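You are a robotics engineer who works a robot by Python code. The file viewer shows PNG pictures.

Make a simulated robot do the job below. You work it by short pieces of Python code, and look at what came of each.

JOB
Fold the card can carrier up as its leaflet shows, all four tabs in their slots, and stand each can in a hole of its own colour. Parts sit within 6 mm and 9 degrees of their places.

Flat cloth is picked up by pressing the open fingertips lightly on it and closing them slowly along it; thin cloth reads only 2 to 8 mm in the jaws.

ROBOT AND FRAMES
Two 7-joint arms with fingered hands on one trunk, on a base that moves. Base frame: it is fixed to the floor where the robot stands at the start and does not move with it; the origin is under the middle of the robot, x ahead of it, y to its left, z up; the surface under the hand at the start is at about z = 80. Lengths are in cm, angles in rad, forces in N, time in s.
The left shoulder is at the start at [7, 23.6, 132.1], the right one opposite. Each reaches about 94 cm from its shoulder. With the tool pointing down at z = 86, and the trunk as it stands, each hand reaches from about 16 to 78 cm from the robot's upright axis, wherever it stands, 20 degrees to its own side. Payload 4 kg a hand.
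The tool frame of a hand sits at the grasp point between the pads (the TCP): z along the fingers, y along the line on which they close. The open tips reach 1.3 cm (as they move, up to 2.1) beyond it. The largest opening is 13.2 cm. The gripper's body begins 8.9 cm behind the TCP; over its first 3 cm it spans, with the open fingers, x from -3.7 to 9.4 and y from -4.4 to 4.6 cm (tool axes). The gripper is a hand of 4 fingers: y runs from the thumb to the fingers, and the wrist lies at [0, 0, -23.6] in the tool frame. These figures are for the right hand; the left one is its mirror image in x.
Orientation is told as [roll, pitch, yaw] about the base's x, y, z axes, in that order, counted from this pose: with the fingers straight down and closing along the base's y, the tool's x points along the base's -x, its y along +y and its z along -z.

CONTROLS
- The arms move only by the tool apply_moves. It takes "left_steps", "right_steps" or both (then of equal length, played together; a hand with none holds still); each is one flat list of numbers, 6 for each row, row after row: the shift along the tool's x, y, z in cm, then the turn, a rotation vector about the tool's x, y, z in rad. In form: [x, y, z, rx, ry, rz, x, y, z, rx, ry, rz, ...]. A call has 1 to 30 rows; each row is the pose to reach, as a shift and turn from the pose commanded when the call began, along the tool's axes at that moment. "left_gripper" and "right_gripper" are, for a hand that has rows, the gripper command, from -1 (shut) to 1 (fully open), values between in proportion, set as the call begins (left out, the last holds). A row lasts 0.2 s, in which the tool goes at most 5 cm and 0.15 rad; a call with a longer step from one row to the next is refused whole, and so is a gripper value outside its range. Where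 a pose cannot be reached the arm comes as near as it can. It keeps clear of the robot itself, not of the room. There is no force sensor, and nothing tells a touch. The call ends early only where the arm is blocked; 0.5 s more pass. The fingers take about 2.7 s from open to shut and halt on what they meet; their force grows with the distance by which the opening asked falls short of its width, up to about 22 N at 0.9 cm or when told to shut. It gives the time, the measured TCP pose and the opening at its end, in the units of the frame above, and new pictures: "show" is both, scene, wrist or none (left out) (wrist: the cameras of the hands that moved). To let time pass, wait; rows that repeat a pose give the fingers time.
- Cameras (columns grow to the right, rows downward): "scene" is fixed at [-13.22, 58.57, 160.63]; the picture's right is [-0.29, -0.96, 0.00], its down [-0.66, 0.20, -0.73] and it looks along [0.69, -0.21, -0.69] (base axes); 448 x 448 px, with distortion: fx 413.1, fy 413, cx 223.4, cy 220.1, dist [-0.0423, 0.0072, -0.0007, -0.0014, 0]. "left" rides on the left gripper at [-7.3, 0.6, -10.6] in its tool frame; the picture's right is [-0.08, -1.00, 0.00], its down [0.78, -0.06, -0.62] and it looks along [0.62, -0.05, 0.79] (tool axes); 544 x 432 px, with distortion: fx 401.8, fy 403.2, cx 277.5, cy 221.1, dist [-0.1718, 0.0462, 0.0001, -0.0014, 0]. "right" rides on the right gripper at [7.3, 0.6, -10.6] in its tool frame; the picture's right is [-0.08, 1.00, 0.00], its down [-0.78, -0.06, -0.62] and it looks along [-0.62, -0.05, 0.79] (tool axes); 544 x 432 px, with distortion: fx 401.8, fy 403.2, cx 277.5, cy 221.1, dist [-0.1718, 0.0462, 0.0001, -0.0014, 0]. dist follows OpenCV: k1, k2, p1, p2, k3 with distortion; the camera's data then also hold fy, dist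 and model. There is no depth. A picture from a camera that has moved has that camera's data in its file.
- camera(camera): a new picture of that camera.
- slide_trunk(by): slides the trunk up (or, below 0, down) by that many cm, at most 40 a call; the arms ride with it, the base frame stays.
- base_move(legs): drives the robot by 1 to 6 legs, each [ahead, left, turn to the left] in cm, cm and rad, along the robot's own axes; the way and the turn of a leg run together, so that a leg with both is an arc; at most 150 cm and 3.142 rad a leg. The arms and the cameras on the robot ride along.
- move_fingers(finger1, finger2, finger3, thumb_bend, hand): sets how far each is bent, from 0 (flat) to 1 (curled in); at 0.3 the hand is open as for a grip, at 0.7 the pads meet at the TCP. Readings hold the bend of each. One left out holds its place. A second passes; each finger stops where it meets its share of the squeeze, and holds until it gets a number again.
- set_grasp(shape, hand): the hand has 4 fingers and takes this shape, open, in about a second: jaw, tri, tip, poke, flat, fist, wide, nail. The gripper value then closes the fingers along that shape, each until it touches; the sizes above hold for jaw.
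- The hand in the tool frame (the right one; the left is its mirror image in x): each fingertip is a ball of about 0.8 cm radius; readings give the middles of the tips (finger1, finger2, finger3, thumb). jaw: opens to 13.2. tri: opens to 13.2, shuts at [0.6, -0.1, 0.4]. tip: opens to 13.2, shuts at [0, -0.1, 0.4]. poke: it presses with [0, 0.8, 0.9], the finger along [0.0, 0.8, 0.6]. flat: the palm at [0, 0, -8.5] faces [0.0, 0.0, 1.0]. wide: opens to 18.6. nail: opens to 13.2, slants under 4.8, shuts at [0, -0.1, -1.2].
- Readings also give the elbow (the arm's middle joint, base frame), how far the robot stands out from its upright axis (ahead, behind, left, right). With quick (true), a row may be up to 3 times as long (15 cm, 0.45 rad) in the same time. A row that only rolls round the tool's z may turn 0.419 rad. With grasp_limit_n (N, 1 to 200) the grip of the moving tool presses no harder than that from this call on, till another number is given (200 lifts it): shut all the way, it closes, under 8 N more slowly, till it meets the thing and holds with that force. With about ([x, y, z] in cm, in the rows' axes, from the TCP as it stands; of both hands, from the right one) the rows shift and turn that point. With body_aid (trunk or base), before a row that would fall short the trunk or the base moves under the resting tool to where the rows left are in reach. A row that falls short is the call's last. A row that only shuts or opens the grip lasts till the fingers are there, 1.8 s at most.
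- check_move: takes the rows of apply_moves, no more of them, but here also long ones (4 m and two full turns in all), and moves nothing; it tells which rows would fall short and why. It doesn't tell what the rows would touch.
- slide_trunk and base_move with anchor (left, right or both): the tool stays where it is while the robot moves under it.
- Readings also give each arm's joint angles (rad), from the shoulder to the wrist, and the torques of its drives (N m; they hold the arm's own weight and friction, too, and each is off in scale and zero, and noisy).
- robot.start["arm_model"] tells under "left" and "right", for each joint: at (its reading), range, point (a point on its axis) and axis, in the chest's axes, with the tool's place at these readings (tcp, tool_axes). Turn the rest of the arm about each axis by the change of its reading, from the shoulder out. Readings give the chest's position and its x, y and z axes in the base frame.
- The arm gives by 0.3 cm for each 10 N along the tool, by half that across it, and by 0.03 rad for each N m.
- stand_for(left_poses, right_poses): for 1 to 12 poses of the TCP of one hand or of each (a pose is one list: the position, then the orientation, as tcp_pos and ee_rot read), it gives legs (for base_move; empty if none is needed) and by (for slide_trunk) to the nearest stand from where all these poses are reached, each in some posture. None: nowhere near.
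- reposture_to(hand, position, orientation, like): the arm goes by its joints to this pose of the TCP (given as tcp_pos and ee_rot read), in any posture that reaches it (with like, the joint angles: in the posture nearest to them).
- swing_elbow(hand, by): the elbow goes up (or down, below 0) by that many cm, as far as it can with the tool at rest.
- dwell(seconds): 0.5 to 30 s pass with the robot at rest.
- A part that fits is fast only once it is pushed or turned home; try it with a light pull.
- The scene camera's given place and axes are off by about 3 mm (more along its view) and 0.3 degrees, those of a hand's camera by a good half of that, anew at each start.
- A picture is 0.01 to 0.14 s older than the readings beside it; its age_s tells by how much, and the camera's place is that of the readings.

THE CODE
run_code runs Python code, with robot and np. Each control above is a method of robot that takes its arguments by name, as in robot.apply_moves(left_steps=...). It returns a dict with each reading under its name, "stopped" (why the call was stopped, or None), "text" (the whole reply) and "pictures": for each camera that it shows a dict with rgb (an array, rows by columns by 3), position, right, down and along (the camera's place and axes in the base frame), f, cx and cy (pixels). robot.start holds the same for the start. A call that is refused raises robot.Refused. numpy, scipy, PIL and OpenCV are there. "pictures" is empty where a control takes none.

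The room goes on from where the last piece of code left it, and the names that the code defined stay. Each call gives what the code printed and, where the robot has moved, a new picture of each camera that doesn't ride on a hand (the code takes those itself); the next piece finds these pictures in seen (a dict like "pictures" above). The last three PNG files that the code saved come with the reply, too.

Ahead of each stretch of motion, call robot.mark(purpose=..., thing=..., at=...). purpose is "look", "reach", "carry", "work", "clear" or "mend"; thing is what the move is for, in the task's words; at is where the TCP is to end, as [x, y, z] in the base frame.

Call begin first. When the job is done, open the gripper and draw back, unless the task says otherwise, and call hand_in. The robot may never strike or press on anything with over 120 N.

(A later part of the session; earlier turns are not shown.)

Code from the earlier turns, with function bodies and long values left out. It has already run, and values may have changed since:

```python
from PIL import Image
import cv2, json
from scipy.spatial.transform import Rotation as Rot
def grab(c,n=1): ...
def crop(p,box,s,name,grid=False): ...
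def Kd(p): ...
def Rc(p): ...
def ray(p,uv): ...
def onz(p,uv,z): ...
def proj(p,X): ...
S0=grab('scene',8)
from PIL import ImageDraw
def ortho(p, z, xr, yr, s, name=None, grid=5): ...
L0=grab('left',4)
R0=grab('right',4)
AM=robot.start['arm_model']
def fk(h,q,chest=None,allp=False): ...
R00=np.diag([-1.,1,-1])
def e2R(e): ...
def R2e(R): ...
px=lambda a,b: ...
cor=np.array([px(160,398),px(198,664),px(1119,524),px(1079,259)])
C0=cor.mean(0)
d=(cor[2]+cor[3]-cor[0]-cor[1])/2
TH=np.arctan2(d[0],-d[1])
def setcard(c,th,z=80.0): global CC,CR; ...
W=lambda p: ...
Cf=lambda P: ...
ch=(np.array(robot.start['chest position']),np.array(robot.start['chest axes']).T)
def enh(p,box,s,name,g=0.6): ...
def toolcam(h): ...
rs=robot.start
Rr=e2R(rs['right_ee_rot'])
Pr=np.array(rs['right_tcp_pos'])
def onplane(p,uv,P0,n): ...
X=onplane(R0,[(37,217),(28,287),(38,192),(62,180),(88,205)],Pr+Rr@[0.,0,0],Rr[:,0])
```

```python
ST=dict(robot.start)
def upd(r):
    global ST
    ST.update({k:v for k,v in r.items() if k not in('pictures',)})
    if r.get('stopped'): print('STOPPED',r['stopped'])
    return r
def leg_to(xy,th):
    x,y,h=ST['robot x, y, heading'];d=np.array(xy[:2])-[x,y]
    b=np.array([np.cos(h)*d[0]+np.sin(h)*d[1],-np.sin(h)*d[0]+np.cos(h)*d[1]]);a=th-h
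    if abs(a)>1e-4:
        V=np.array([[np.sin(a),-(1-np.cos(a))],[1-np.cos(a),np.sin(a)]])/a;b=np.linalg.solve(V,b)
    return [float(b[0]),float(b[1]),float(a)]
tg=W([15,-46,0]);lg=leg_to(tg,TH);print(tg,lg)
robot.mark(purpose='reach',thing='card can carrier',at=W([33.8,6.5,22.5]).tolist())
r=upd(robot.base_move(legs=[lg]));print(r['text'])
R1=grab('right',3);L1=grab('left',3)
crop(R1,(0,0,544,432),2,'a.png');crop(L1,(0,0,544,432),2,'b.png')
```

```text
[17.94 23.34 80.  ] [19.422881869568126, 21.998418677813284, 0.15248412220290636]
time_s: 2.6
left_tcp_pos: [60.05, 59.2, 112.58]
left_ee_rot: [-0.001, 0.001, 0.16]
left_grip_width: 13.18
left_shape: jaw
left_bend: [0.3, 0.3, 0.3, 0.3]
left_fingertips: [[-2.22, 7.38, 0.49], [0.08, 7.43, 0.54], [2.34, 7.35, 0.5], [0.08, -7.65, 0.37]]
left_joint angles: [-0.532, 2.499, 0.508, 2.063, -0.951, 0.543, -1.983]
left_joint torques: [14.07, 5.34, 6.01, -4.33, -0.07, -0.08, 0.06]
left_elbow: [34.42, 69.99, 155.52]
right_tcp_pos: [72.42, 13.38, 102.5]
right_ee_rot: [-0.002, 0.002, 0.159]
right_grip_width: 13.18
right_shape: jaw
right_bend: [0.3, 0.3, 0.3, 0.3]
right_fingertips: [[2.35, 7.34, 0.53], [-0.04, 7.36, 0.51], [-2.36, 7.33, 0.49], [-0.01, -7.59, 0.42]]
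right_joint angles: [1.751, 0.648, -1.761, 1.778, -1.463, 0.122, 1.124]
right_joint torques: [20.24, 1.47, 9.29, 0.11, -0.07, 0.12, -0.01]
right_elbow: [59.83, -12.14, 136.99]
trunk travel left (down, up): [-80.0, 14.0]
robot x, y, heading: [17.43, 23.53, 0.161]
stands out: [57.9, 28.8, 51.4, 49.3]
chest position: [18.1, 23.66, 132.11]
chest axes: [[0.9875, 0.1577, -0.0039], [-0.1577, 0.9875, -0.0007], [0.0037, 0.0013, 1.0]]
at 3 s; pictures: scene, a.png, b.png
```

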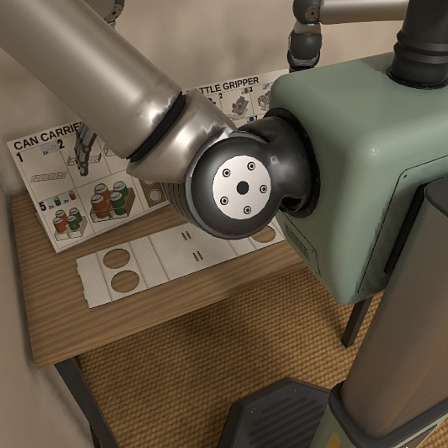

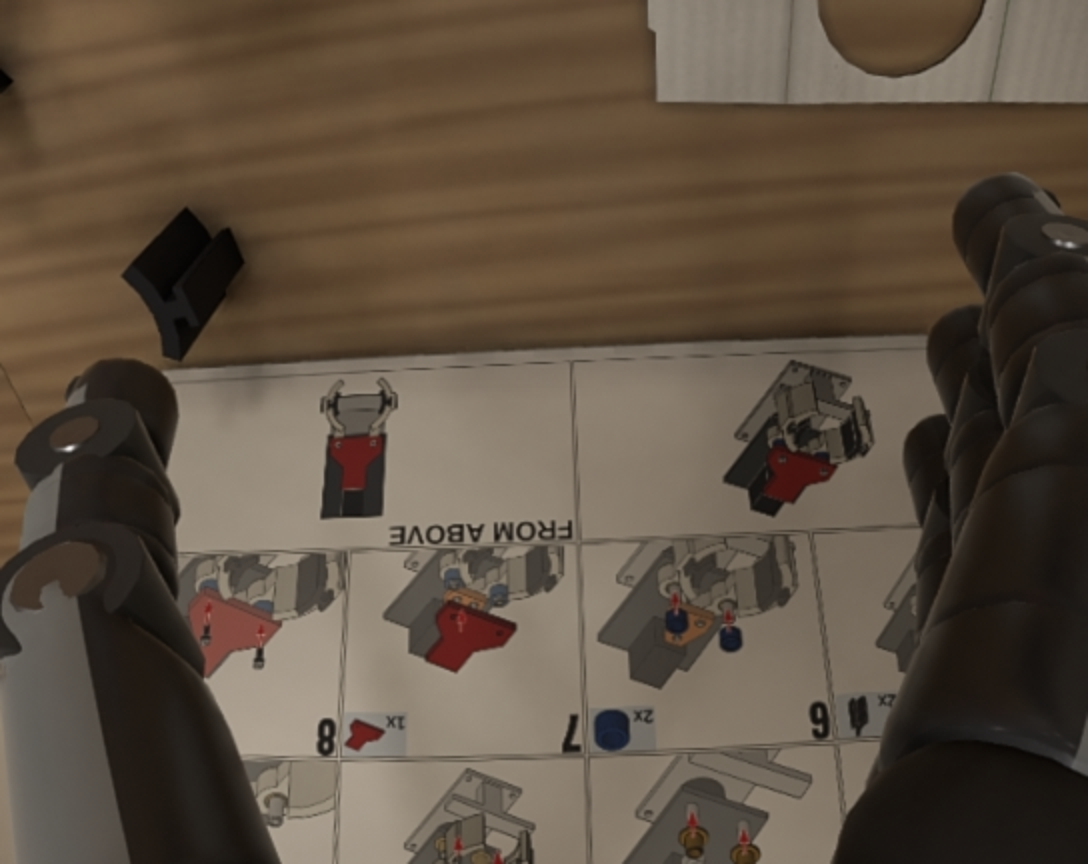

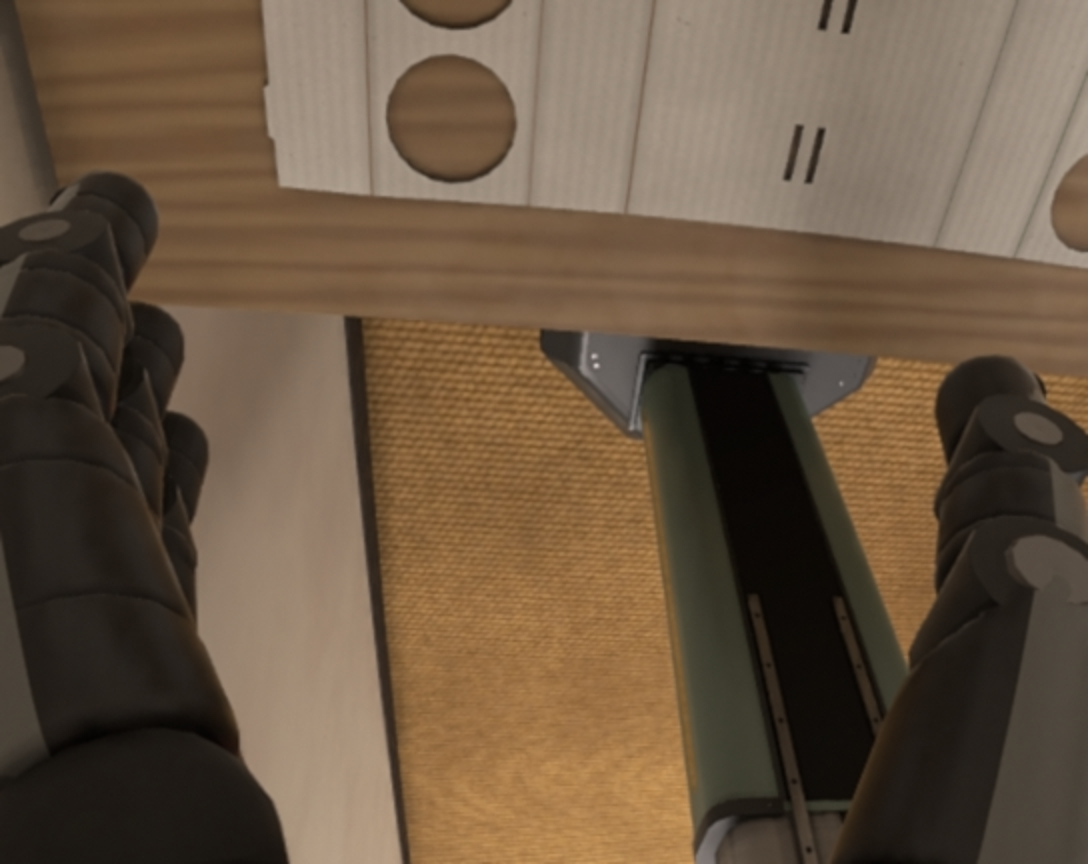

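```python
def samp(p,X):
    sh=X.shape[:-1];X=X.reshape(-1,3)
    c=(X-p['position'])@Rc(p).T
    x=c[:,0]/c[:,2];y=c[:,1]/c[:,2];r2=x*x+y*y
    k1,k2,p1,p2,k3=p['dist'];f=1+k1*r2+k2*r2*r2
    xd=x*f+2*p1*x*y+p2*(r2+2*x*x);yd=y*f+p1*(r2+2*y*y)+2*p2*x*y
    mx=(xd*p['f']+p['cx']);my=(yd*p['fy']+p['cy']);mx[(c[:,2]<=0)|(r2>1.5)]=-10
    return cv2.remap(p['rgb'],mx.reshape(sh).astype(np.float32),my.reshape(sh).astype(np.float32),cv2.INTER_CUBIC)
def cortho(p,z,ur,vr,s,name=None,grid=5,g=1.0):
    Wd=int((ur[1]-ur[0])*s);H=int((vr[1]-vr[0])*s)
    a,b=np.meshgrid(np.arange(Wd),np.arange(H))
    im=samp(p,W(np.stack([ur[0]+a/s,vr[1]-b/s,np.full(a.shape,z,float)],-1)))
    im=(255*(im/255.)**g).astype(np.uint8)
    I=Image.fromarray(im);d=ImageDraw.Draw(I)
    if grid:
        for gu in np.arange(np.ceil(ur[0]/grid)*grid,ur[1],grid):
            for gv in np.arange(np.ceil(vr[0]/grid)*grid,vr[1],grid):
                a,b=(gu-ur[0])*s,(vr[1]-gv)*s
                d.line([a-3,b,a+3,b],fill=(0,255,255));d.line([a,b-3,a,b+3],fill=(0,255,255))
                if gu<ur[0]+grid: d.text((2,b),f'{gv:g}',fill=(255,255,0))
            d.text(((gu-ur[0])*s,2),f'{gu:g}',fill=(255,255,0))
    if name: I.save(name)
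    return I
def vstack(ims,name):
    w=max(i.width for i in ims);O=Image.new('RGB',(w,sum(i.height for i in ims)));y=0
    for i in ims: O.paste(i,(0,y));y+=i.height
    O.save(name)
def hstack(ims,name):
    h=max(i.height for i in ims);O=Image.new('RGB',(sum(i.width for i in ims),h));x=0
    for i in ims: O.paste(i,(x,0));x+=i.width
    O.save(name)
vstack([cortho(p,0.1,(-32,32),(-10,10),20) for p in(S0,L1,R1)],'a.png')
enh(R1,(310,0,544,70),5,'b.png',0.8)
enh(L1,(120,0,300,110),7,'c.png',0.9)
```

```text
at 3 s; pictures: a.png, b.png, c.png
```

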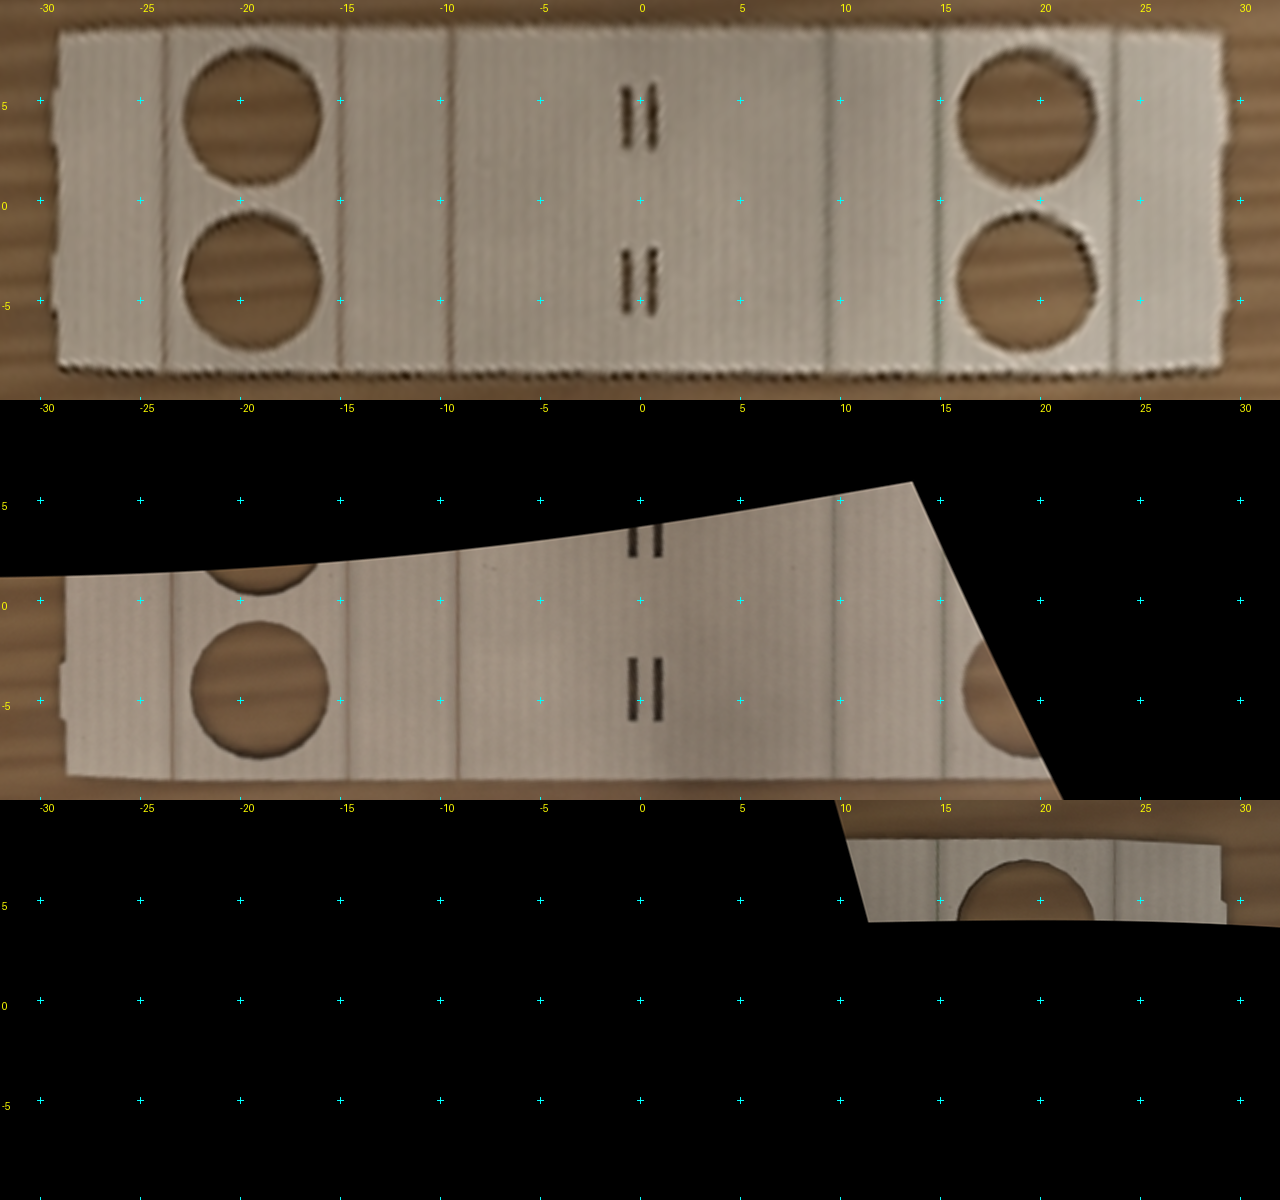

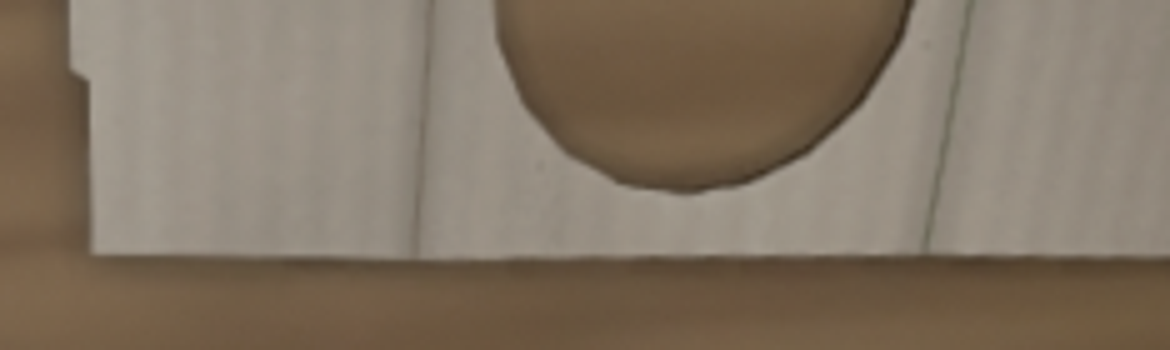

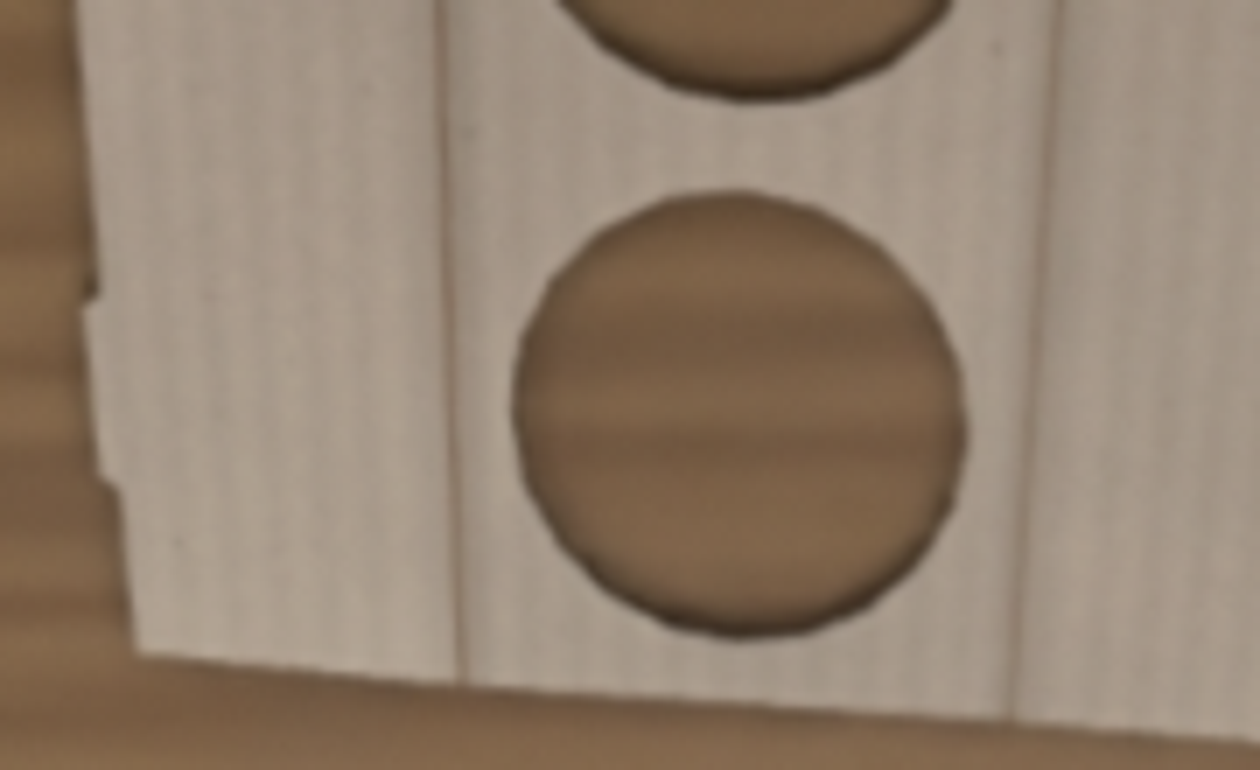

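```python
from scipy.spatial.transform import Slerp
from scipy.interpolate import PchipInterpolator
setcard(W([0.1,-0.25,0])[:2],TH)
def meas(h): return np.array(ST[h+'_tcp_pos']),e2R(ST[h+'_ee_rot'])
def cmeas(h):
    P,R=meas(h);return Cf(P),CR.T@R
CMD={h:meas(h) for h in('left','right')}
def sync(*hs):
    for h in hs or('left','right'): CMD[h]=meas(h)
def ccmd(h): return Cf(CMD[h][0]),CR.T@CMD[h][1]
def tips(h):
    p,R=cmeas(h);return p+np.array(ST[h+'_fingertips'])@R.T
def rot(ax,deg): return Rot.from_euler(ax,deg,degrees=True).as_matrix()
# card-frame neutral orientations: thumb outboard, camera on robot's side
RN={'right':np.array([[0,-1,0],[-1,0,0],[0,0,-1.]]).T,'left':np.array([[0,1,0],[1,0,0],[0,0,-1.]]).T}
def zx(z,x):
    z=np.array(z,float);z/=np.linalg.norm(z);x=np.array(x,float);x-=z*(x@z);x/=np.linalg.norm(x);return np.array([x,np.cross(z,x),z]).T
def ang(A,B): return np.linalg.norm(Rot.from_matrix(A.T@B).as_rotvec())
def dense(start,wps,smooth=True):
    P=np.array([start[0]]+[w[0] for w in wps],float);Rs=[start[1]]+[w[1] for w in wps]
    s=np.r_[0,np.cumsum([max(np.linalg.norm(P[i+1]-P[i]),ang(Rs[i],Rs[i+1])*25,1e-3) for i in range(len(wps))])]
    t=np.linspace(0,s[-1],400)
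    Pp=PchipInterpolator(s,P)(t) if smooth and len(P)>2 else np.stack([np.interp(t,s,P[:,k]) for k in range(3)],1)
    return Pp,Slerp(s,Rot.from_matrix(Rs))(t)
def cost(D,v,w):
    P,Rr=D;return np.r_[0,np.cumsum(np.maximum(np.linalg.norm(np.diff(P,axis=0),axis=1)/v,(Rr[:-1].inv()*Rr[1:]).magnitude()/w)+1e-9)]
def plan(paths,v=3.5,w=0.135,n=None,smooth=True):
    D={h:dense(ccmd(h),wp,smooth) for h,wp in paths.items()};C={h:cost(D[h],v,w) for h in D}
    tot=max(c[-1] for c in C.values())
    N=n or (int(np.ceil(tot)) if tot<=2 else int(np.ceil(tot+1)))
    sp=np.ones(N)
    if N>2: sp[0]=sp[-1]=0.5
    f=np.cumsum(sp)/sp.sum();out={}
    for h in D:
        i=np.interp(f*C[h][-1],C[h],np.arange(400));P=np.stack([np.interp(i,np.arange(400),D[h][0][:,k]) for k in range(3)],1)
        out[h]=list(zip(P,Slerp(np.arange(400),D[h][1])(np.clip(i,0,399)).as_matrix()))
    return out
def rows(h,poses,start=None):
    p0,R0_=start or ccmd(h);o=[]
    for p,R in poses: o+=list(R0_.T@(np.array(p)-p0))+list(Rot.from_matrix(R0_.T@R).as_rotvec())
    return [float(x) for x in o]
def check(pl):
    N=len(next(iter(pl.values())));idx=np.unique(np.linspace(0,N-1,min(N,30)).astype(int))
    print(robot.check_move(**{h+'_steps':rows(h,[pl[h][i] for i in idx]) for h in pl})['text'])
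def rep(*hs):
    for h in hs:
        p,R=cmeas(h);pc,Rcm=ccmd(h)
        print(h,'tcp',p,'err',p-pc,'rerr',np.round(np.degrees(CR.T@Rot.from_matrix(meas(h)[1]@CMD[h][1].T).as_rotvec()),2),'elbow',Cf(ST[h+'_elbow']),'w',ST[h+'_grip_width'],'q',ST[h+'_joint angles'])
        print('   tips(tool)',ST[h+'_fingertips'],'tq',ST[h+'_joint torques'])
def run(pl,grip={},**kw):
    N=len(next(iter(pl.values())));k=int(np.ceil(N/30));b=np.linspace(0,N,k+1).astype(int)
    for j in range(k):
        a={h+'_steps':rows(h,pl[h][b[j]:b[j+1]]) for h in pl}
        if j==0: a.update({h+'_gripper':float(g) for h,g in grip.items()})
        r=upd(robot.apply_moves(**a,**kw))
        for h in pl: p,R=pl[h][b[j+1]-1];CMD[h]=(W(p),CR@R)
        if r.get('stopped'): print(r['text']);break
    rep(*pl);return r
def mark(pu,th,p): robot.mark(purpose=pu,thing=th,at=W(p).tolist())
rep('left','right')
RH={'left':zx([0.6,0.35,-0.72],[-0.5,0.86,0]),'right':zx([-0.6,0.35,-0.72],[-0.5,-0.86,0])}
print(RH['left'])
pL,RL=ccmd('left')
wl=[([-9,-4,28],rot('z',90)@RL),([-3,-9,22],zx([0.15,0.2,-1],[-0.1,1,0]))]
wl2=wl+[([17,-10,7],RH['left']),([20.5,-8.3,1.5],RH['left'])]
wr=[([28.5,0.5,8],rot('y',8)@RN['right'])]
check(plan({'left':wl2,'right':wr}))
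```

```text
left tcp [-14.25   1.26  32.58] err [0. 0. 0.] rerr [0. 0. 0.] elbow [-28.76 -22.46  75.52] w 13.18 q [-0.532, 2.499, 0.508, 2.063, -0.951, 0.543, -1.983]
   tips(tool) [[-2.22, 7.38, 0.49], [0.08, 7.43, 0.54], [2.34, 7.35, 0.5], [0.08, -7.65, 0.37]] tq [14.07, 5.34, 6.01, -4.33, -0.07, -0.08, 0.06]
right tcp [32.91  6.62 22.5 ] err [0. 0. 0.] rerr [0. 0. 0.] elbow [56.25 -9.65 56.99] w 13.18 q [1.751, 0.648, -1.761, 1.778, -1.463, 0.122, 1.124]
   tips(tool) [[2.35, 7.34, 0.53], [-0.04, 7.36, 0.51], [-2.36, 7.33, 0.49], [-0.01, -7.59, 0.42]] tq [20.24, 1.47, 9.29, 0.11, -0.07, 0.12, -0.01]
[[-0.5   0.62  0.6 ]
 [ 0.86  0.36  0.35]
 [ 0.    0.69 -0.72]]
left hand would fall short: row 21, 22, 23, 24, 25, 26, 27, 28, 29, 30 (row 21: joint 1, 4 at its end (1 is at the shoulder); short by 1.1 cm and 0.14 rad; another posture of the arm reaches the last pose; with body_aid the robot looks for a place from which the rows are in reach)
left fingertips at the last pose, as now bent (base frame): [[57.2, 17.4, 86.4], [59.0, 18.8, 86.4], [60.8, 20.3, 86.4], [52.2, 27.3, 76.1]]
right fingertips at the last pose, as now bent (base frame): [[62.3, 23.7, 88.6], [64.6, 24.1, 88.6], [66.9, 24.4, 88.6], [66.8, 9.5, 86.6]]
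at 3 s; pictures: scene
```

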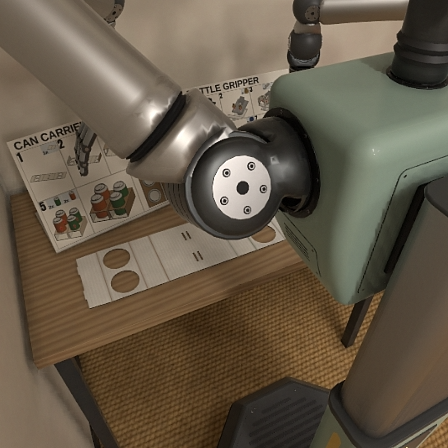

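```python
from scipy.optimize import least_squares
def rodr(a,t):
    K=np.array([[0,-a[2],a[1]],[a[2],0,-a[0]],[-a[1],a[0],0]]);return np.eye(3)+np.sin(t)*K+(1-np.cos(t))*K@K
MD={h:(np.array([np.array(a)/np.linalg.norm(a) for a in AM[h]['axis']]),np.array(AM[h]['point']),np.array(AM[h]['at']),np.array(AM[h]['range'])) for h in('left','right')}
def fkj(h,q):
    A,Pn,at,_=MD[h];R=np.eye(3);t=np.zeros(3);pts=[];ax=[]
    for i in range(7):
        pts.append(R@Pn[i]+t);ax.append(R@A[i]);Ri=rodr(A[i],q[i]-at[i]);t=R@(Pn[i]-Ri@Pn[i])+t;R=R@Ri
    P=R@np.array(AM[h]['tcp'])+t;O=R@np.array(AM[h]['tool_axes']).T;pts=np.array(pts);ax=np.array(ax)
    return P,O,pts,np.vstack([np.cross(ax,P-pts).T,25*ax.T])
def chest(stand=None,dz=0):
    if stand is None: return Cf(ST['chest position'])+[0,0,dz],CR.T@np.array(ST['chest axes']).T
    return np.array([stand[0],stand[1]+0.4,52.1+dz]),rot('z',90+(stand[2] if len(stand)>2 else 0))
def ik(h,p,R,q0,ch,it=60):
    cp,cR=ch;pt=cR.T@(np.array(p)-cp);Rt=cR.T@R;q=np.array(q0,float);rg=MD[h][3]
    for i in range(it):
        P,O,pts,J=fkj(h,q);e=np.r_[pt-P,25*Rot.from_matrix(Rt@O.T).as_rotvec()]
        if np.linalg.norm(e)<0.02: break
        dq=J.T@np.linalg.solve(J@J.T+4*np.eye(6),e)
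        sat=((q>=rg[:,1])&(dq>0))|((q<=rg[:,0])&(dq<0))
        if sat.any(): J=J*~sat;dq=J.T@np.linalg.solve(J@J.T+4*np.eye(6),e)
        q=np.clip(q+dq*min(1,0.4/abs(dq).max()),rg[:,0],rg[:,1])
    return q,np.linalg.norm(e),pts@cR.T+cp
rng=np.random.default_rng(0)
def survey(h,p,R,ch,n=60):
    rg=MD[h][3];o=[]
    for i in range(n):
        q,e,pts=ik(h,p,R,rng.uniform(rg[:,0],rg[:,1]),ch,40)
        if e<0.1: o.append((min((q-rg[:,0]).min(),(rg[:,1]-q).min()),q,pts[3]))
    s=''
    for nm,f in(('nat',lambda q:q[1]<1.57),('flip',lambda q:q[1]>=1.57)):
        b=[x for x in o if f(x[1])]
        if b:
            m=max(b,key=lambda x:x[0]);s+=f'\n    {nm} margin {m[0]:.2f} q {m[1]} elbow {m[2]} elbow-u range {min(x[2][0] for x in b):.0f}..{max(x[2][0] for x in b):.0f}'
    return s
tests={'L hold R':('left',[20.5,-8.3,1.5],RH['left']),'L hold mid':('left',[4,-8.3,1.5],RH['left']),'L lift':('left',[-27,0,1],rot('y',-8)@RN['left']),'L mid':('left',[-8,0,9],rot('y',10)@RN['left']),
 'R hold L':('right',[-20.5,-8.3,1.5],RH['right']),'R lift':('right',[27,0,1],rot('y',8)@RN['right'])}
for st,dz in(((15,-46),0),((15,-46),-15),((15,-54),-10)):
    print('STAND',st,dz)
    for k,(h,p,R) in tests.items(): print(' ',k,survey(h,p,R,chest(st,dz),40))
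```

```text
STAND (15, -46) 0
  L hold R 
    nat margin 0.52 q [-0.11  0.38 -0.66  1.99 -0.58 -0.79  0.36] elbow [-19.65 -40.03  19.12] elbow-u range -28..5
  L hold mid 
    nat margin 0.44 q [-0.28  0.68 -0.29  2.07 -0.81 -0.45  0.49] elbow [-29.76 -43.7   24.89] elbow-u range -38..-13
  L lift 
    nat margin 0.24 q [ 0.79  1.13 -1.14  1.5  -1.23 -0.15  0.25] elbow [-38.72 -25.69  40.98] elbow-u range -39..-5
  L mid 
    nat margin 0.25 q [ 1.8   0.51 -2.32  1.91 -1.08 -0.05  1.33] elbow [-23.33  -7.91  57.27] elbow-u range -28..-19
  R hold L 
    nat margin 0.21 q [ 0.62 -0.19 -1.56  1.27 -0.2  -0.8   0.92] elbow [ 28.85 -19.56  24.92] elbow-u range 23..29
  R lift 
    nat margin 0.48 q [ 1.45  0.53 -2.09  1.75 -0.89 -0.14  1.17] elbow [53.84 -8.12 47.06] elbow-u range 26..56
STAND (15, -46) -15
  L hold R 
    nat margin 0.19 q [ 0.42  0.5  -0.85  2.33 -1.2  -0.89  1.43] elbow [-23.25 -24.14   9.3 ] elbow-u range -28..6
  L hold mid 
    nat margin 0.06 q [-0.06  0.82 -0.17  2.45 -1.21 -0.46  1.14] elbow [-33.49 -37.43  12.87] elbow-u range -41..-28
    flip margin 0.05 q [-1.07  2.42  0.11  2.47  0.38 -0.4   1.34] elbow [-31.13 -14.48  47.17] elbow-u range -37..-31
  L lift 
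    nat margin 0.29 q [ 1.88 -0.11  2.13  1.8   1.14  0.2   1.51] elbow [-7.32 -5.45 46.37] elbow-u range -41..-5
    flip margin 0.37 q [-0.78  2.18  0.21  1.85 -0.74  0.34  0.71] elbow [-36.62 -22.55  49.56] elbow-u range -40..-28
  L mid 
    nat margin 0.26 q [ 2.16  0.56 -2.27  2.07 -1.21  0.24  1.37] elbow [-24.85 -12.47  52.73] elbow-u range -28..-22
    flip margin 0.01 q [-1.14  2.5   1.09  2.05 -1.4   0.17  1.33] elbow [-27.04 -11.71  48.32] elbow-u range -27..-25
code10:23: RuntimeWarning: divide by zero encountered in scalar divide
  q=np.clip(q+dq*min(1,0.4/abs(dq).max()),rg[:,0],rg[:,1])
  R hold L 
    nat margin 0.17 q [ 0.8  -0.23 -1.36  1.55 -0.77 -1.04  1.38] elbow [ 27.65 -14.87  14.53] elbow-u range 22..28
  R lift 
    nat margin 0.22 q [ 1.6   0.66 -1.78  1.98 -1.25 -0.01  1.31] elbow [57.32 -9.65 37.51] elbow-u range 57..58
STAND (15, -54) -10
  L hold R 
    nat margin 0.48 q [ 0.39  0.47 -0.79  2.03 -0.97 -0.76  1.04] elbow [-22.28 -32.72  13.51] elbow-u range -27..-9
  L hold mid 
    nat margin 0.39 q [ 0.14  0.79 -0.39  2.12 -1.06 -0.42  0.94] elbow [-32.31 -40.66  17.48] elbow-u range -38..5
  L lift 
    nat margin 0.35 q [ 1.65  1.01 -2.05  1.42 -1.12  0.23  0.43] elbow [-36.4  -26.12  42.58] elbow-u range -37..-8
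    flip margin 0.08 q [-1.07  2.46  0.18  1.54 -0.4   0.51  0.86] elbow [-29.98 -21.64  52.58] elbow-u range -33..-27
  L mid 
    nat margin 0.24 q [ 1.94  0.48 -2.22  1.71 -1.22  0.2   1.16] elbow [-22.2  -16.6   52.19] elbow-u range -24..-17
  R hold L 
    nat margin 0.19 q [ 0.88 -0.21 -1.42  1.29 -0.59 -0.78  1.24] elbow [ 28.23 -20.99  21.43] elbow-u range 23..28
  R lift 
    nat margin 0.24 q [ 1.47  0.54 -1.74  1.59 -1.23 -0.02  1.04] elbow [ 53.78 -15.88  38.56] elbow-u range 49..54
at 3 s; pictures: none, as the robot has not moved
```

```python
import warnings;warnings.filterwarnings('ignore')
ch=chest((27.5,-48))
pT=np.array([14.,-13,12]);
q0=np.array(ST['left_joint angles'])
for seed in ([0.1,0.6,-0.5,2.0,-0.7,-0.6,0.5],[0.3,0.8,-0.6,2.0,-1.0,-0.5,0.8]):
    q1,e,pts=ik('left',pT,RH['left'],seed,ch);print(q1,e,pts[3])
    for t in np.linspace(0,1,9):
        P,O,pts,J=fkj('left',q0+(q1-q0)*t);print('  ',ch[1]@P+ch[0],'elbow',ch[1]@pts[3]+ch[0],'wrist',ch[1]@pts[4]+ch[0])
```

```text
[-0.32  1.   -0.2   2.41 -0.84 -0.4   0.89] 0.001879181709180637 [-24.97 -44.08  32.95]
   [-0.72 -0.98 33.06] elbow [-15.61 -24.22  75.59] wrist [ 0.85 -4.85 63.4 ]
   [-4.27 -1.67 30.2 ] elbow [-20.77 -26.83  72.18] wrist [-5.16 -6.3  60.79]
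   [-6.39 -3.06 26.65] elbow [-25.01 -29.67  67.84] wrist [-9.91 -8.39 57.2 ]
   [-6.84 -4.87 22.75] elbow [-28.16 -32.61  62.72] wrist [-13.18 -10.86  52.89]
   [-5.55 -6.84 18.89] elbow [-30.1  -35.5   57.01] wrist [-14.84 -13.49  48.21]
   [-2.55 -8.77 15.51] elbow [-30.75 -38.19  50.93] wrist [-14.9  -16.09  43.52]
   [  1.93 -10.48  13.01] elbow [-30.09 -40.57  44.73] wrist [-13.45 -18.51  39.18]
   [  7.59 -11.9   11.75] elbow [-28.14 -42.55  38.65] wrist [-10.69 -20.63  35.53]
   [ 14. -13.  12.] elbow [-24.97 -44.08  32.95] wrist [ -6.92 -22.43  32.84]
[-0.23  1.14 -0.37  2.41 -0.67 -0.39  0.91] 0.002175402745421651 [-27.17 -41.64  36.5 ]
   [-0.72 -0.98 33.06] elbow [-15.61 -24.22  75.59] wrist [ 0.85 -4.85 63.4 ]
   [-4.41 -1.57 30.25] elbow [-20.38 -26.85  72.67] wrist [-5.11 -6.31 60.83]
   [-6.61 -2.86 26.78] elbow [-24.39 -29.6   68.89] wrist [-9.85 -8.4  57.31]
   [-7.11 -4.56 22.94] elbow [-27.5  -32.33  64.36] wrist [-13.12 -10.87  53.08]
   [-5.82 -6.44 19.13] elbow [-29.61 -34.91  59.23] wrist [-14.79 -13.48  48.46]
   [-2.82 -8.29 15.76] elbow [-30.65 -37.21  53.67] wrist [-14.86 -16.05  43.79]
   [  1.72 -10.02  13.24] elbow [-30.58 -39.14  47.89] wrist [-13.41 -18.44  39.44]
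   [  7.46 -11.57  11.9 ] elbow [-29.41 -40.63  42.09] wrist [-10.65 -20.57  35.74]
   [ 14. -13.  12.] elbow [-27.17 -41.64  36.5 ] wrist [ -6.85 -22.43  32.96]
at 3 s; pictures: none, as the robot has not moved
```

```python
mark('reach','card can carrier, right top panel',pT)
r=upd(robot.base_move(legs=[leg_to(W([27.5,-48,0]),TH)]));sync()
print(Cf(ST['robot x, y, heading'][:2]+[80]),ST['robot x, y, heading'])
assert Cf(ST['robot x, y, heading'][:2]+[80])[0]>26
upd(robot.set_grasp(shape='poke',hand='left'))
q1,e,pts=ik('left',pT,RH['left'],[-0.1,0.6,-0.5,2.2,-0.8,-0.6,0.7],chest());print(q1,e,pts[3])
r=upd(robot.reposture_to(hand='left',position=W(pT).tolist(),orientation=R2e(CR@RH['left']).tolist(),like=q1.tolist()))
CMD['left']=(W(pT),CR@RH['left']);rep('left')
upd(robot.set_grasp(shape='nail',hand='right'));rep('right')
pl=plan({'right':[([36,2,15],rot('y',4)@RN['right']),([28.5,0.5,6],rot('y',8)@RN['right'])]})
mark('reach','right end flap',[28.5,0.5,6])
g_of=lambda w:2*w/13.2-1
run(pl,{'right':g_of(4.2)})
R2=grab('right',3);L2=grab('left',3)
enh(R2,(0,0,544,432),2,'a.png',0.8);enh(L2,(0,0,544,432),2,'b.png',0.8)
```

```text
[ 27.34 -47.92   0.  ] [17.66, 10.71, 0.147]
[-0.33  0.99 -0.18  2.42 -0.84 -0.42  0.89] 0.002455422169640524 [-25.08 -43.97  32.64]
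left tcp [ 14.08 -13.08  12.05] err [ 0.08 -0.08  0.05] rerr [-0.18 -0.01 -0.24] elbow [-25.48 -43.89  33.04] w 0.0 q [-0.337, 1.011, -0.19, 2.426, -0.827, -0.408, 0.887]
   tips(tool) [[-2.29, 1.15, -3.31], [-0.03, 1.14, -3.3], [2.27, 1.13, -3.22], [-0.01, -0.01, 0.43]] tq [3.66, 8.99, 5.12, 6.45, 1.21, 0.5, 0.0]
right tcp [46.33  4.68 22.46] err [-0.19 -0.1  -0.01] rerr [-0.   -0.11  0.  ] elbow [ 69.76 -11.9   56.89] w 13.19 q [1.749, 0.646, -1.763, 1.772, -1.461, 0.122, 1.121]
   tips(tool) [[2.33, 10.18, -1.11], [-0.04, 7.36, 0.51], [-2.29, 10.2, -1.1], [-0.02, -7.56, 0.39]] tq [20.3, 0.99, 8.74, -0.01, 0.11, 0.25, -0.05]
right tcp [28.52  0.64  6.1 ] err [0.02 0.14 0.1 ] rerr [-0.11  0.02 -0.03] elbow [57.93 -7.08 48.51] w 4.09 q [1.508, 0.278, -1.96, 1.644, -1.031, -0.061, 1.346]
   tips(tool) [[2.41, 10.19, -1.16], [0.04, 2.87, -1.09], [-2.29, 10.24, -1.29], [-0.03, -3.07, -1.24]] tq [20.73, 1.76, 8.88, 1.68, 0.27, 0.2, 0.04]
at 14 s; pictures: scene, a.png, b.png
```

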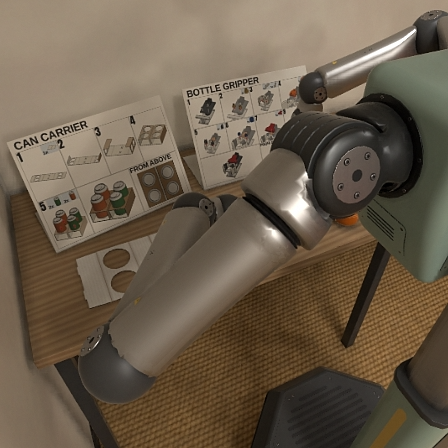

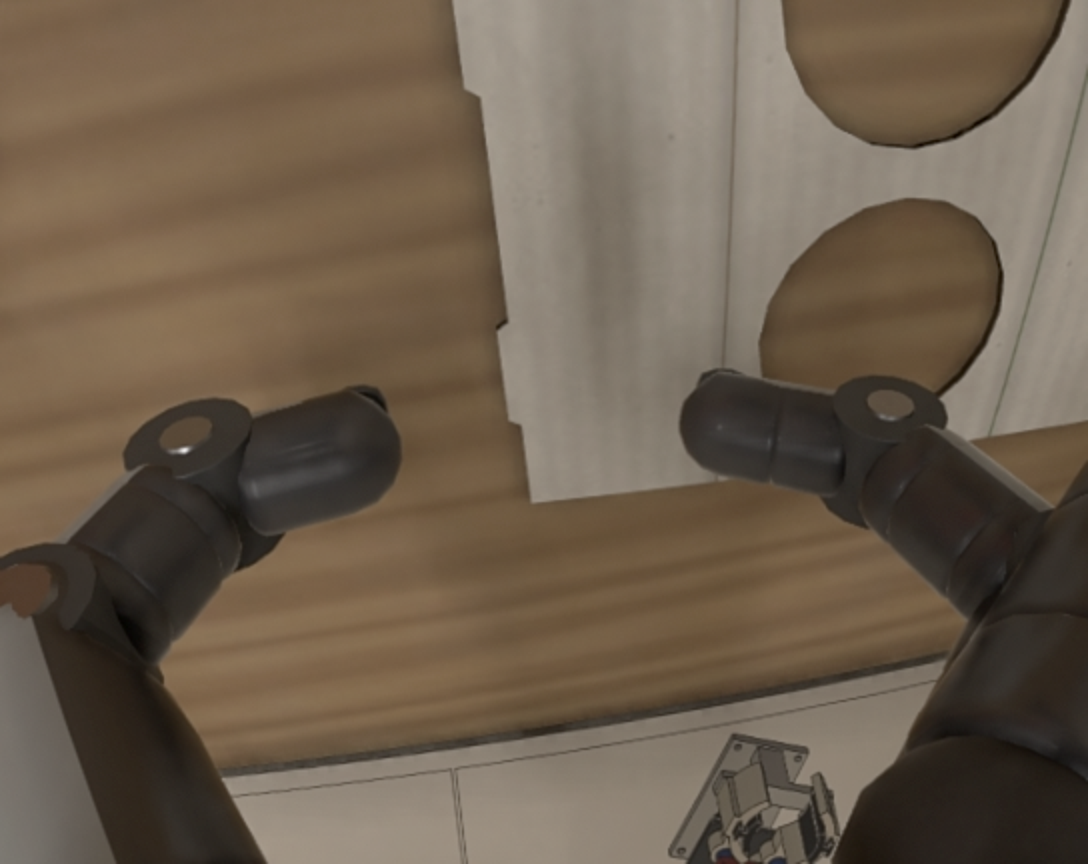

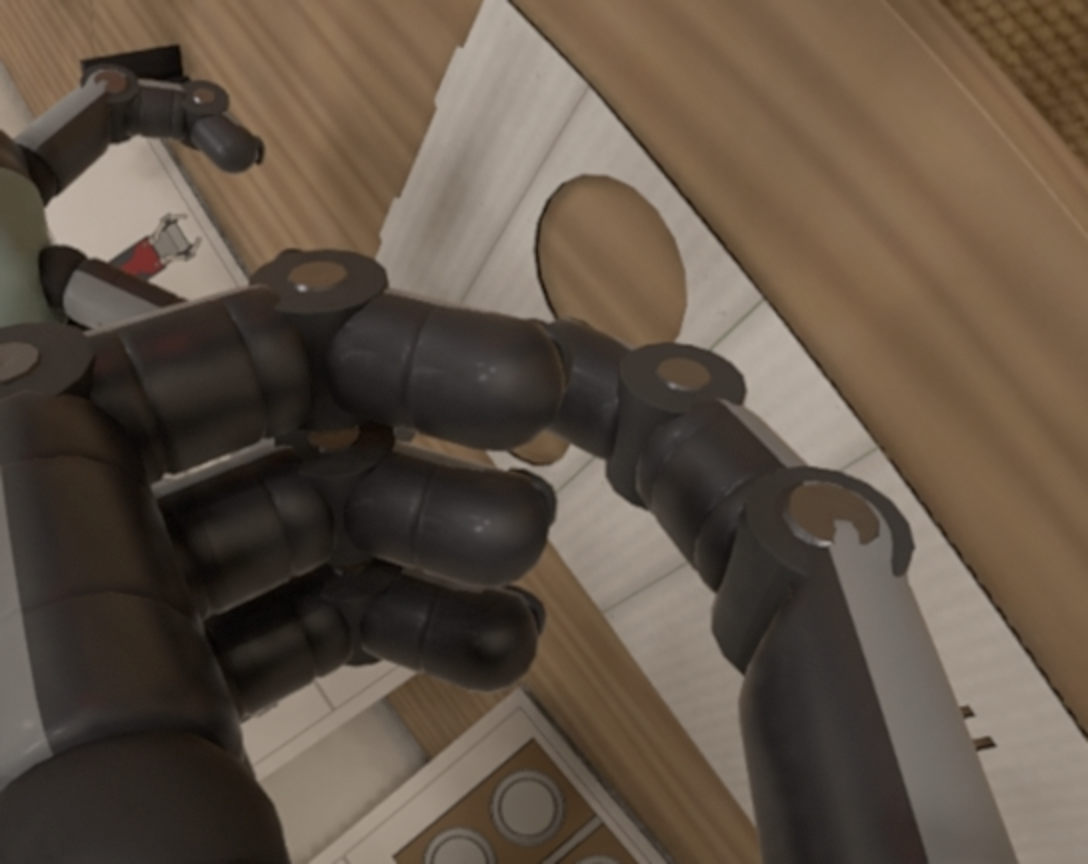

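```python
enh(L2,(30,20,150,110),9,'a.png',0.7)
enh(R2,(50,170,220,290),7,'b.png',0.7)
vstack([cortho(p,0.3,(12,32),(-10,10),30,grid=2) for p in(R2,L2)],'c.png')
print(proj(L2,W(tips('right'))),proj(R2,W(tips('right'))),tips('right'))
```

```text
[[189.02 208.95]
 [138.8  137.71]
 [171.33 241.45]
 [108.76  78.07]] [[617.96 143.77]
 [368.68 222.19]
 [566.69 264.44]
 [174.46 238.86]] [[18.6  -1.76  8.68]
 [25.83  0.61  7.58]
 [18.57  2.94  8.8 ]
 [31.74  0.67  6.9 ]]
at 14 s; pictures: a.png, b.png, c.png
```

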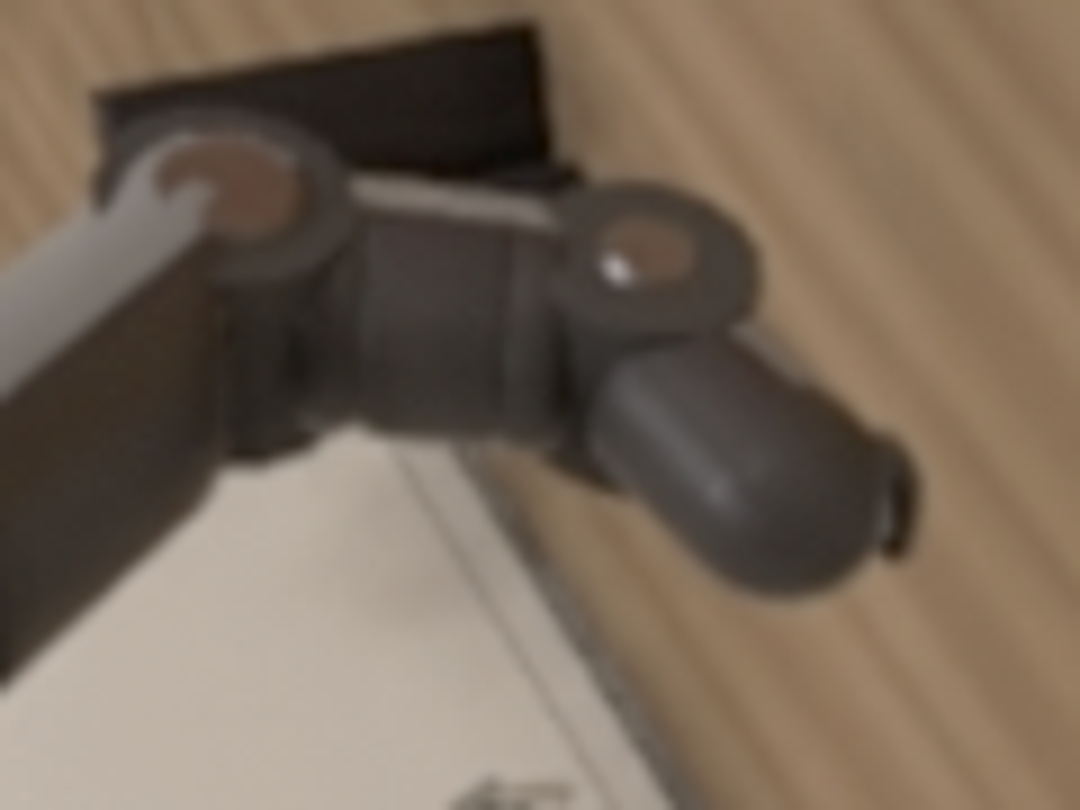

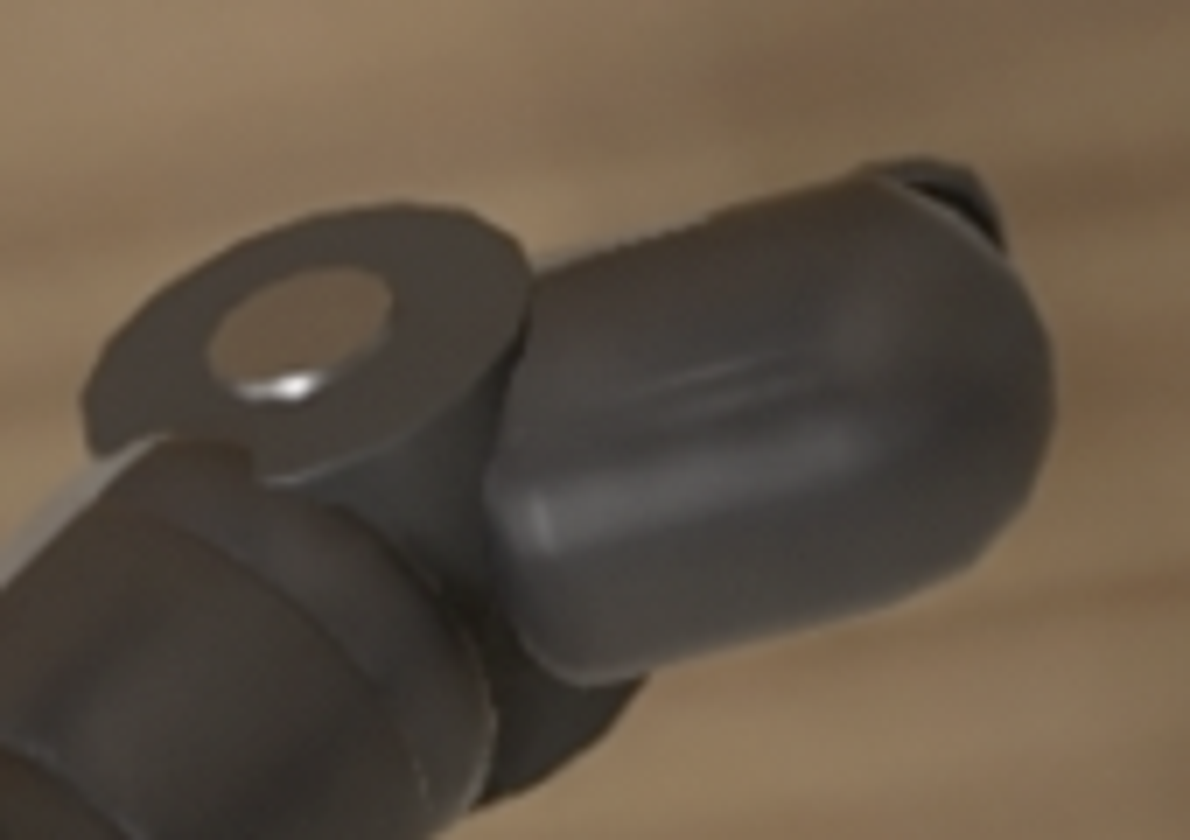

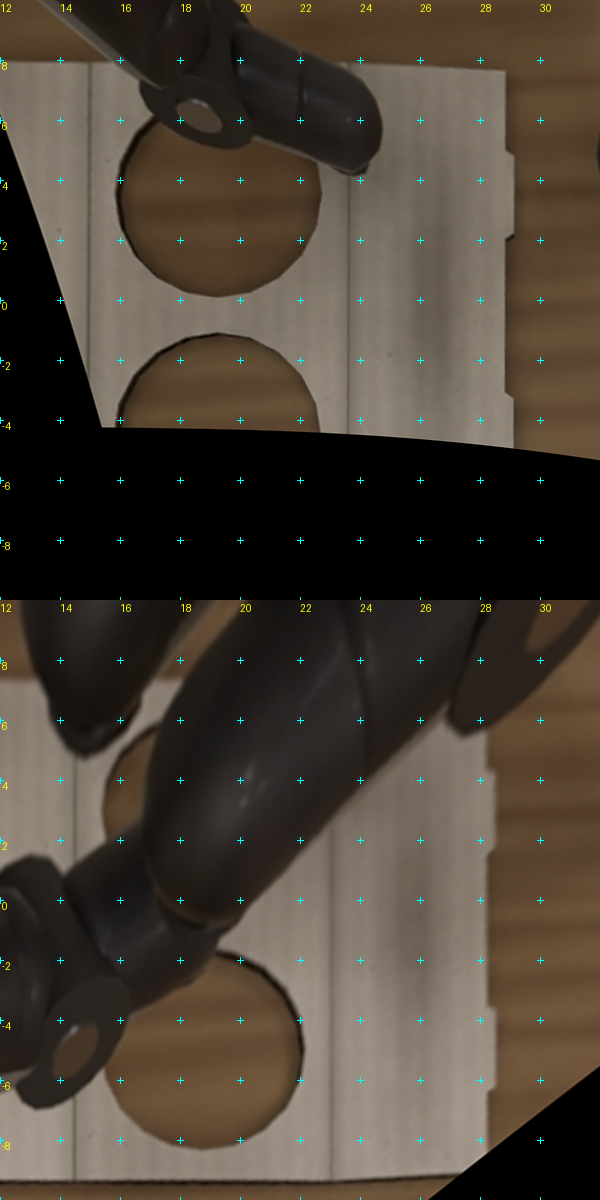

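```python
Pr,Rr=meas('right')
for x in(0,0.4,-0.4): print(x,(onplane(R2,[(172.9,225.7),(192.9,203.6),(183,193),(200.7,225),(93,217),(178,266)],Pr+Rr@[x,0,0],Rr[:,0])-Pr)@Rr)
def tri(ps,uvs):
    A=np.zeros((3,3));b=np.zeros(3);rs=[]
    for p,uv in zip(ps,uvs):
        r=ray(p,[uv])[0];r/=np.linalg.norm(r);M=np.eye(3)-np.outer(r,r);A+=M;b+=M@p['position'];rs.append(M)
    X=np.linalg.solve(A,b);return X,[np.linalg.norm(M@(X-p['position'])) for M,p in zip(rs,ps)]
X,e=tri([R2,L2],[(172.9,225.7),(117.8,76.1)]);print('ball',(X-Pr)@Rr,e)
X,e=tri([R2,L2],[(192.9,203.6),(30+905/9,20+545/9)]);print('nail',(X-Pr)@Rr,e)
# edge model
def gray(p):
    a=p['rgb'].astype(np.float32);return a[...,2]*0.7+a[...,1]*0.3
from scipy.ndimage import map_coordinates
G0=dict(A=9.4,B=14.95,C=23.75,E=29.08,hw=8.6,hu=19.35,hv=4.1,hr=3.45,su=0.65,sv=4.1,sl=1.55)
def feats(G):
    F=[]  # point, normal, kind
    for s in(-1,1):
        for k in'ABC':
            for v in np.linspace(-7.5,7.5,11):F.append(([s*G[k],v],[1,0],'line'))
        for v in(-7.5,-6.5,-1.5,-0.5,0.5,1.5,6.5,7.5):F.append(([s*G['E'],v],[s,0],'edge'))
        for t in(-1,1):
            for u in np.linspace(1,22.5,12):F.append(([s*u,t*G['hw']],[0,t],'edge'))
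            for a in np.linspace(0,2*np.pi,25)[:-1]:
                n=np.array([np.cos(a),np.sin(a)]);F.append((np.array([s*G['hu'],t*G['hv']])+G['hr']*n,-n,'edge'))
    return np.array([f[0] for f in F],float),np.array([f[1] for f in F],float),np.array([f[2] for f in F])
def detect(p,P3,N3,kind,rad=0.5,thr=8):
    g=gray(p);ts=np.linspace(-rad,rad,41);out=[];ok=[]
    T=np.cross(N3,[0,0,1])
    for P,n,tt,k in zip(P3,N3,T,kind):
        X=P[None,None]+ts[None,:,None]*n+np.linspace(-.2,.2,5)[:,None,None]*tt
        c=(X.reshape(-1,3)-p['position'])@Rc(p).T
        uv=proj(p,X.reshape(-1,3))
        if (c[:,2]<1).any() or (np.hypot(c[:,0],c[:,1])/c[:,2]>1.1).any() or uv.min()<1 or uv[:,0].max()>g.shape[1]-2 or uv[:,1].max()>g.shape[0]-2: out.append([0,0]);ok.append(False);continue
        pr=map_coordinates(g,[uv[:,1],uv[:,0]],order=3,prefilter=False).reshape(5,41).mean(0)
        if k=='edge':
            hi=pr[:8].mean();lo=pr[-8:].mean();d=-np.gradient(pr);i=np.argmax(d);good=hi>75 and hi-lo>25 and lo>25 and 4<i<36
        else:
            d=-(pr-np.linspace(pr[0],pr[-1],41));i=np.argmax(d);good=d[i]>3 and pr.min()>60 and 4<i<36 and abs(pr[0]-pr[-1])<20
        t=0
        if good: w=np.clip(d[i-4:i+5]-d[i]*0.6,0,None);t=(w*ts[i-4:i+5]).sum()/w.sum()
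        out.append(proj(p,P+t*n)[0]);ok.append(good)
    return np.array(out),np.array(ok)
def pose2(P2,N2,x):
    c,s=np.cos(x[2]),np.sin(x[2]);M=np.array([[c,-s],[s,c]])
    return W(np.c_[P2@M.T+x[:2],np.full(len(P2),x[3])]),np.c_[N2@M.T,np.zeros(len(P2))]@CR.T
def fitflat(p,x0,G=G0,sel=None):
    P2,N2,K=feats(G);x=np.array(x0,float)
    if sel is not None: m=sel(P2);P2,N2,K=P2[m],N2[m],K[m]
    for rad in(0.7,0.4,0.3):
        uv,ok=detect(p,*pose2(P2,N2,x),K,rad)
        def res(x):
            P,N=pose2(P2[ok],N2[ok],x);return ((onz(p,uv[ok],P[0,2])-P)*N).sum(1)
        o=least_squares(res,x,loss='soft_l1',f_scale=0.03);x=o.x
    return x,ok.sum(),np.median(abs(o.fun)),(uv,ok)
FT={}
for n,p,x0 in(('S0',S0,[-.1,.25,0,.1]),('L1',L1,[.2,-.1,0,.2]),('R1',R1,[0,-.2,0,.1]),('R2',R2,[0,-.3,0,0]),('L2',L2,[-.2,-.4,0,-.2])):
    FT[n]=fitflat(p,x0);print(n,np.round(FT[n][0],3).tolist(),FT[n][1:3],Cf(p['position']))
```

```text
0 [[-0.   -3.24 -0.62]
 [-0.   -2.78  0.53]
 [-0.   -3.26  1.23]
 [ 0.   -2.32 -0.67]
 [ 0.   -6.31  0.15]
 [-0.   -2.71 -2.48]]
0.4 [[ 0.4  -3.04 -1.13]
 [ 0.4  -2.6  -0.04]
 [ 0.4  -3.06  0.62]
 [ 0.4  -2.17 -1.18]
 [ 0.4  -5.94 -0.4 ]
 [ 0.4  -2.53 -2.9 ]]
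-0.4 [[-0.4  -3.45 -0.1 ]
 [-0.4  -2.96  1.11]
 [-0.4  -3.47  1.85]
 [-0.4  -2.48 -0.16]
 [-0.4  -6.67  0.71]
 [-0.4  -2.89 -2.06]]
ball [-0.18 -3.32 -0.41] [np.float64(0.016283477011860358), np.float64(0.016283477011876987)]
nail [-0.01 -2.68  0.39] [np.float64(0.1134748032316495), np.float64(0.11347480323165564)]
S0 [-0.148, 0.266, -0.001, 0.128] (np.int64(226), np.float64(0.0272414265997311)) [-24.61 -71.28  80.63]
L1 [0.203, -0.155, 0.002, -0.031] (np.int64(101), np.float64(0.014367172832386416)) [-14.68   8.39  43.18]
R1 [-0.119, -0.353, 0.002, 0.233] (np.int64(23), np.float64(0.017296458518810103)) [32.39 -0.71 33.25]
R2 [-0.265, -0.341, -0.002, 0.006] (np.int64(45), np.float64(0.02464252536356165)) [29.29 -7.01 16.62]
L2 [-0.342, -0.265, -0.002, -0.322] (np.int64(70), np.float64(0.013497405655911213)) [ 11.51 -22.89  19.86]
at 14 s; pictures: none, as the robot has not moved
```

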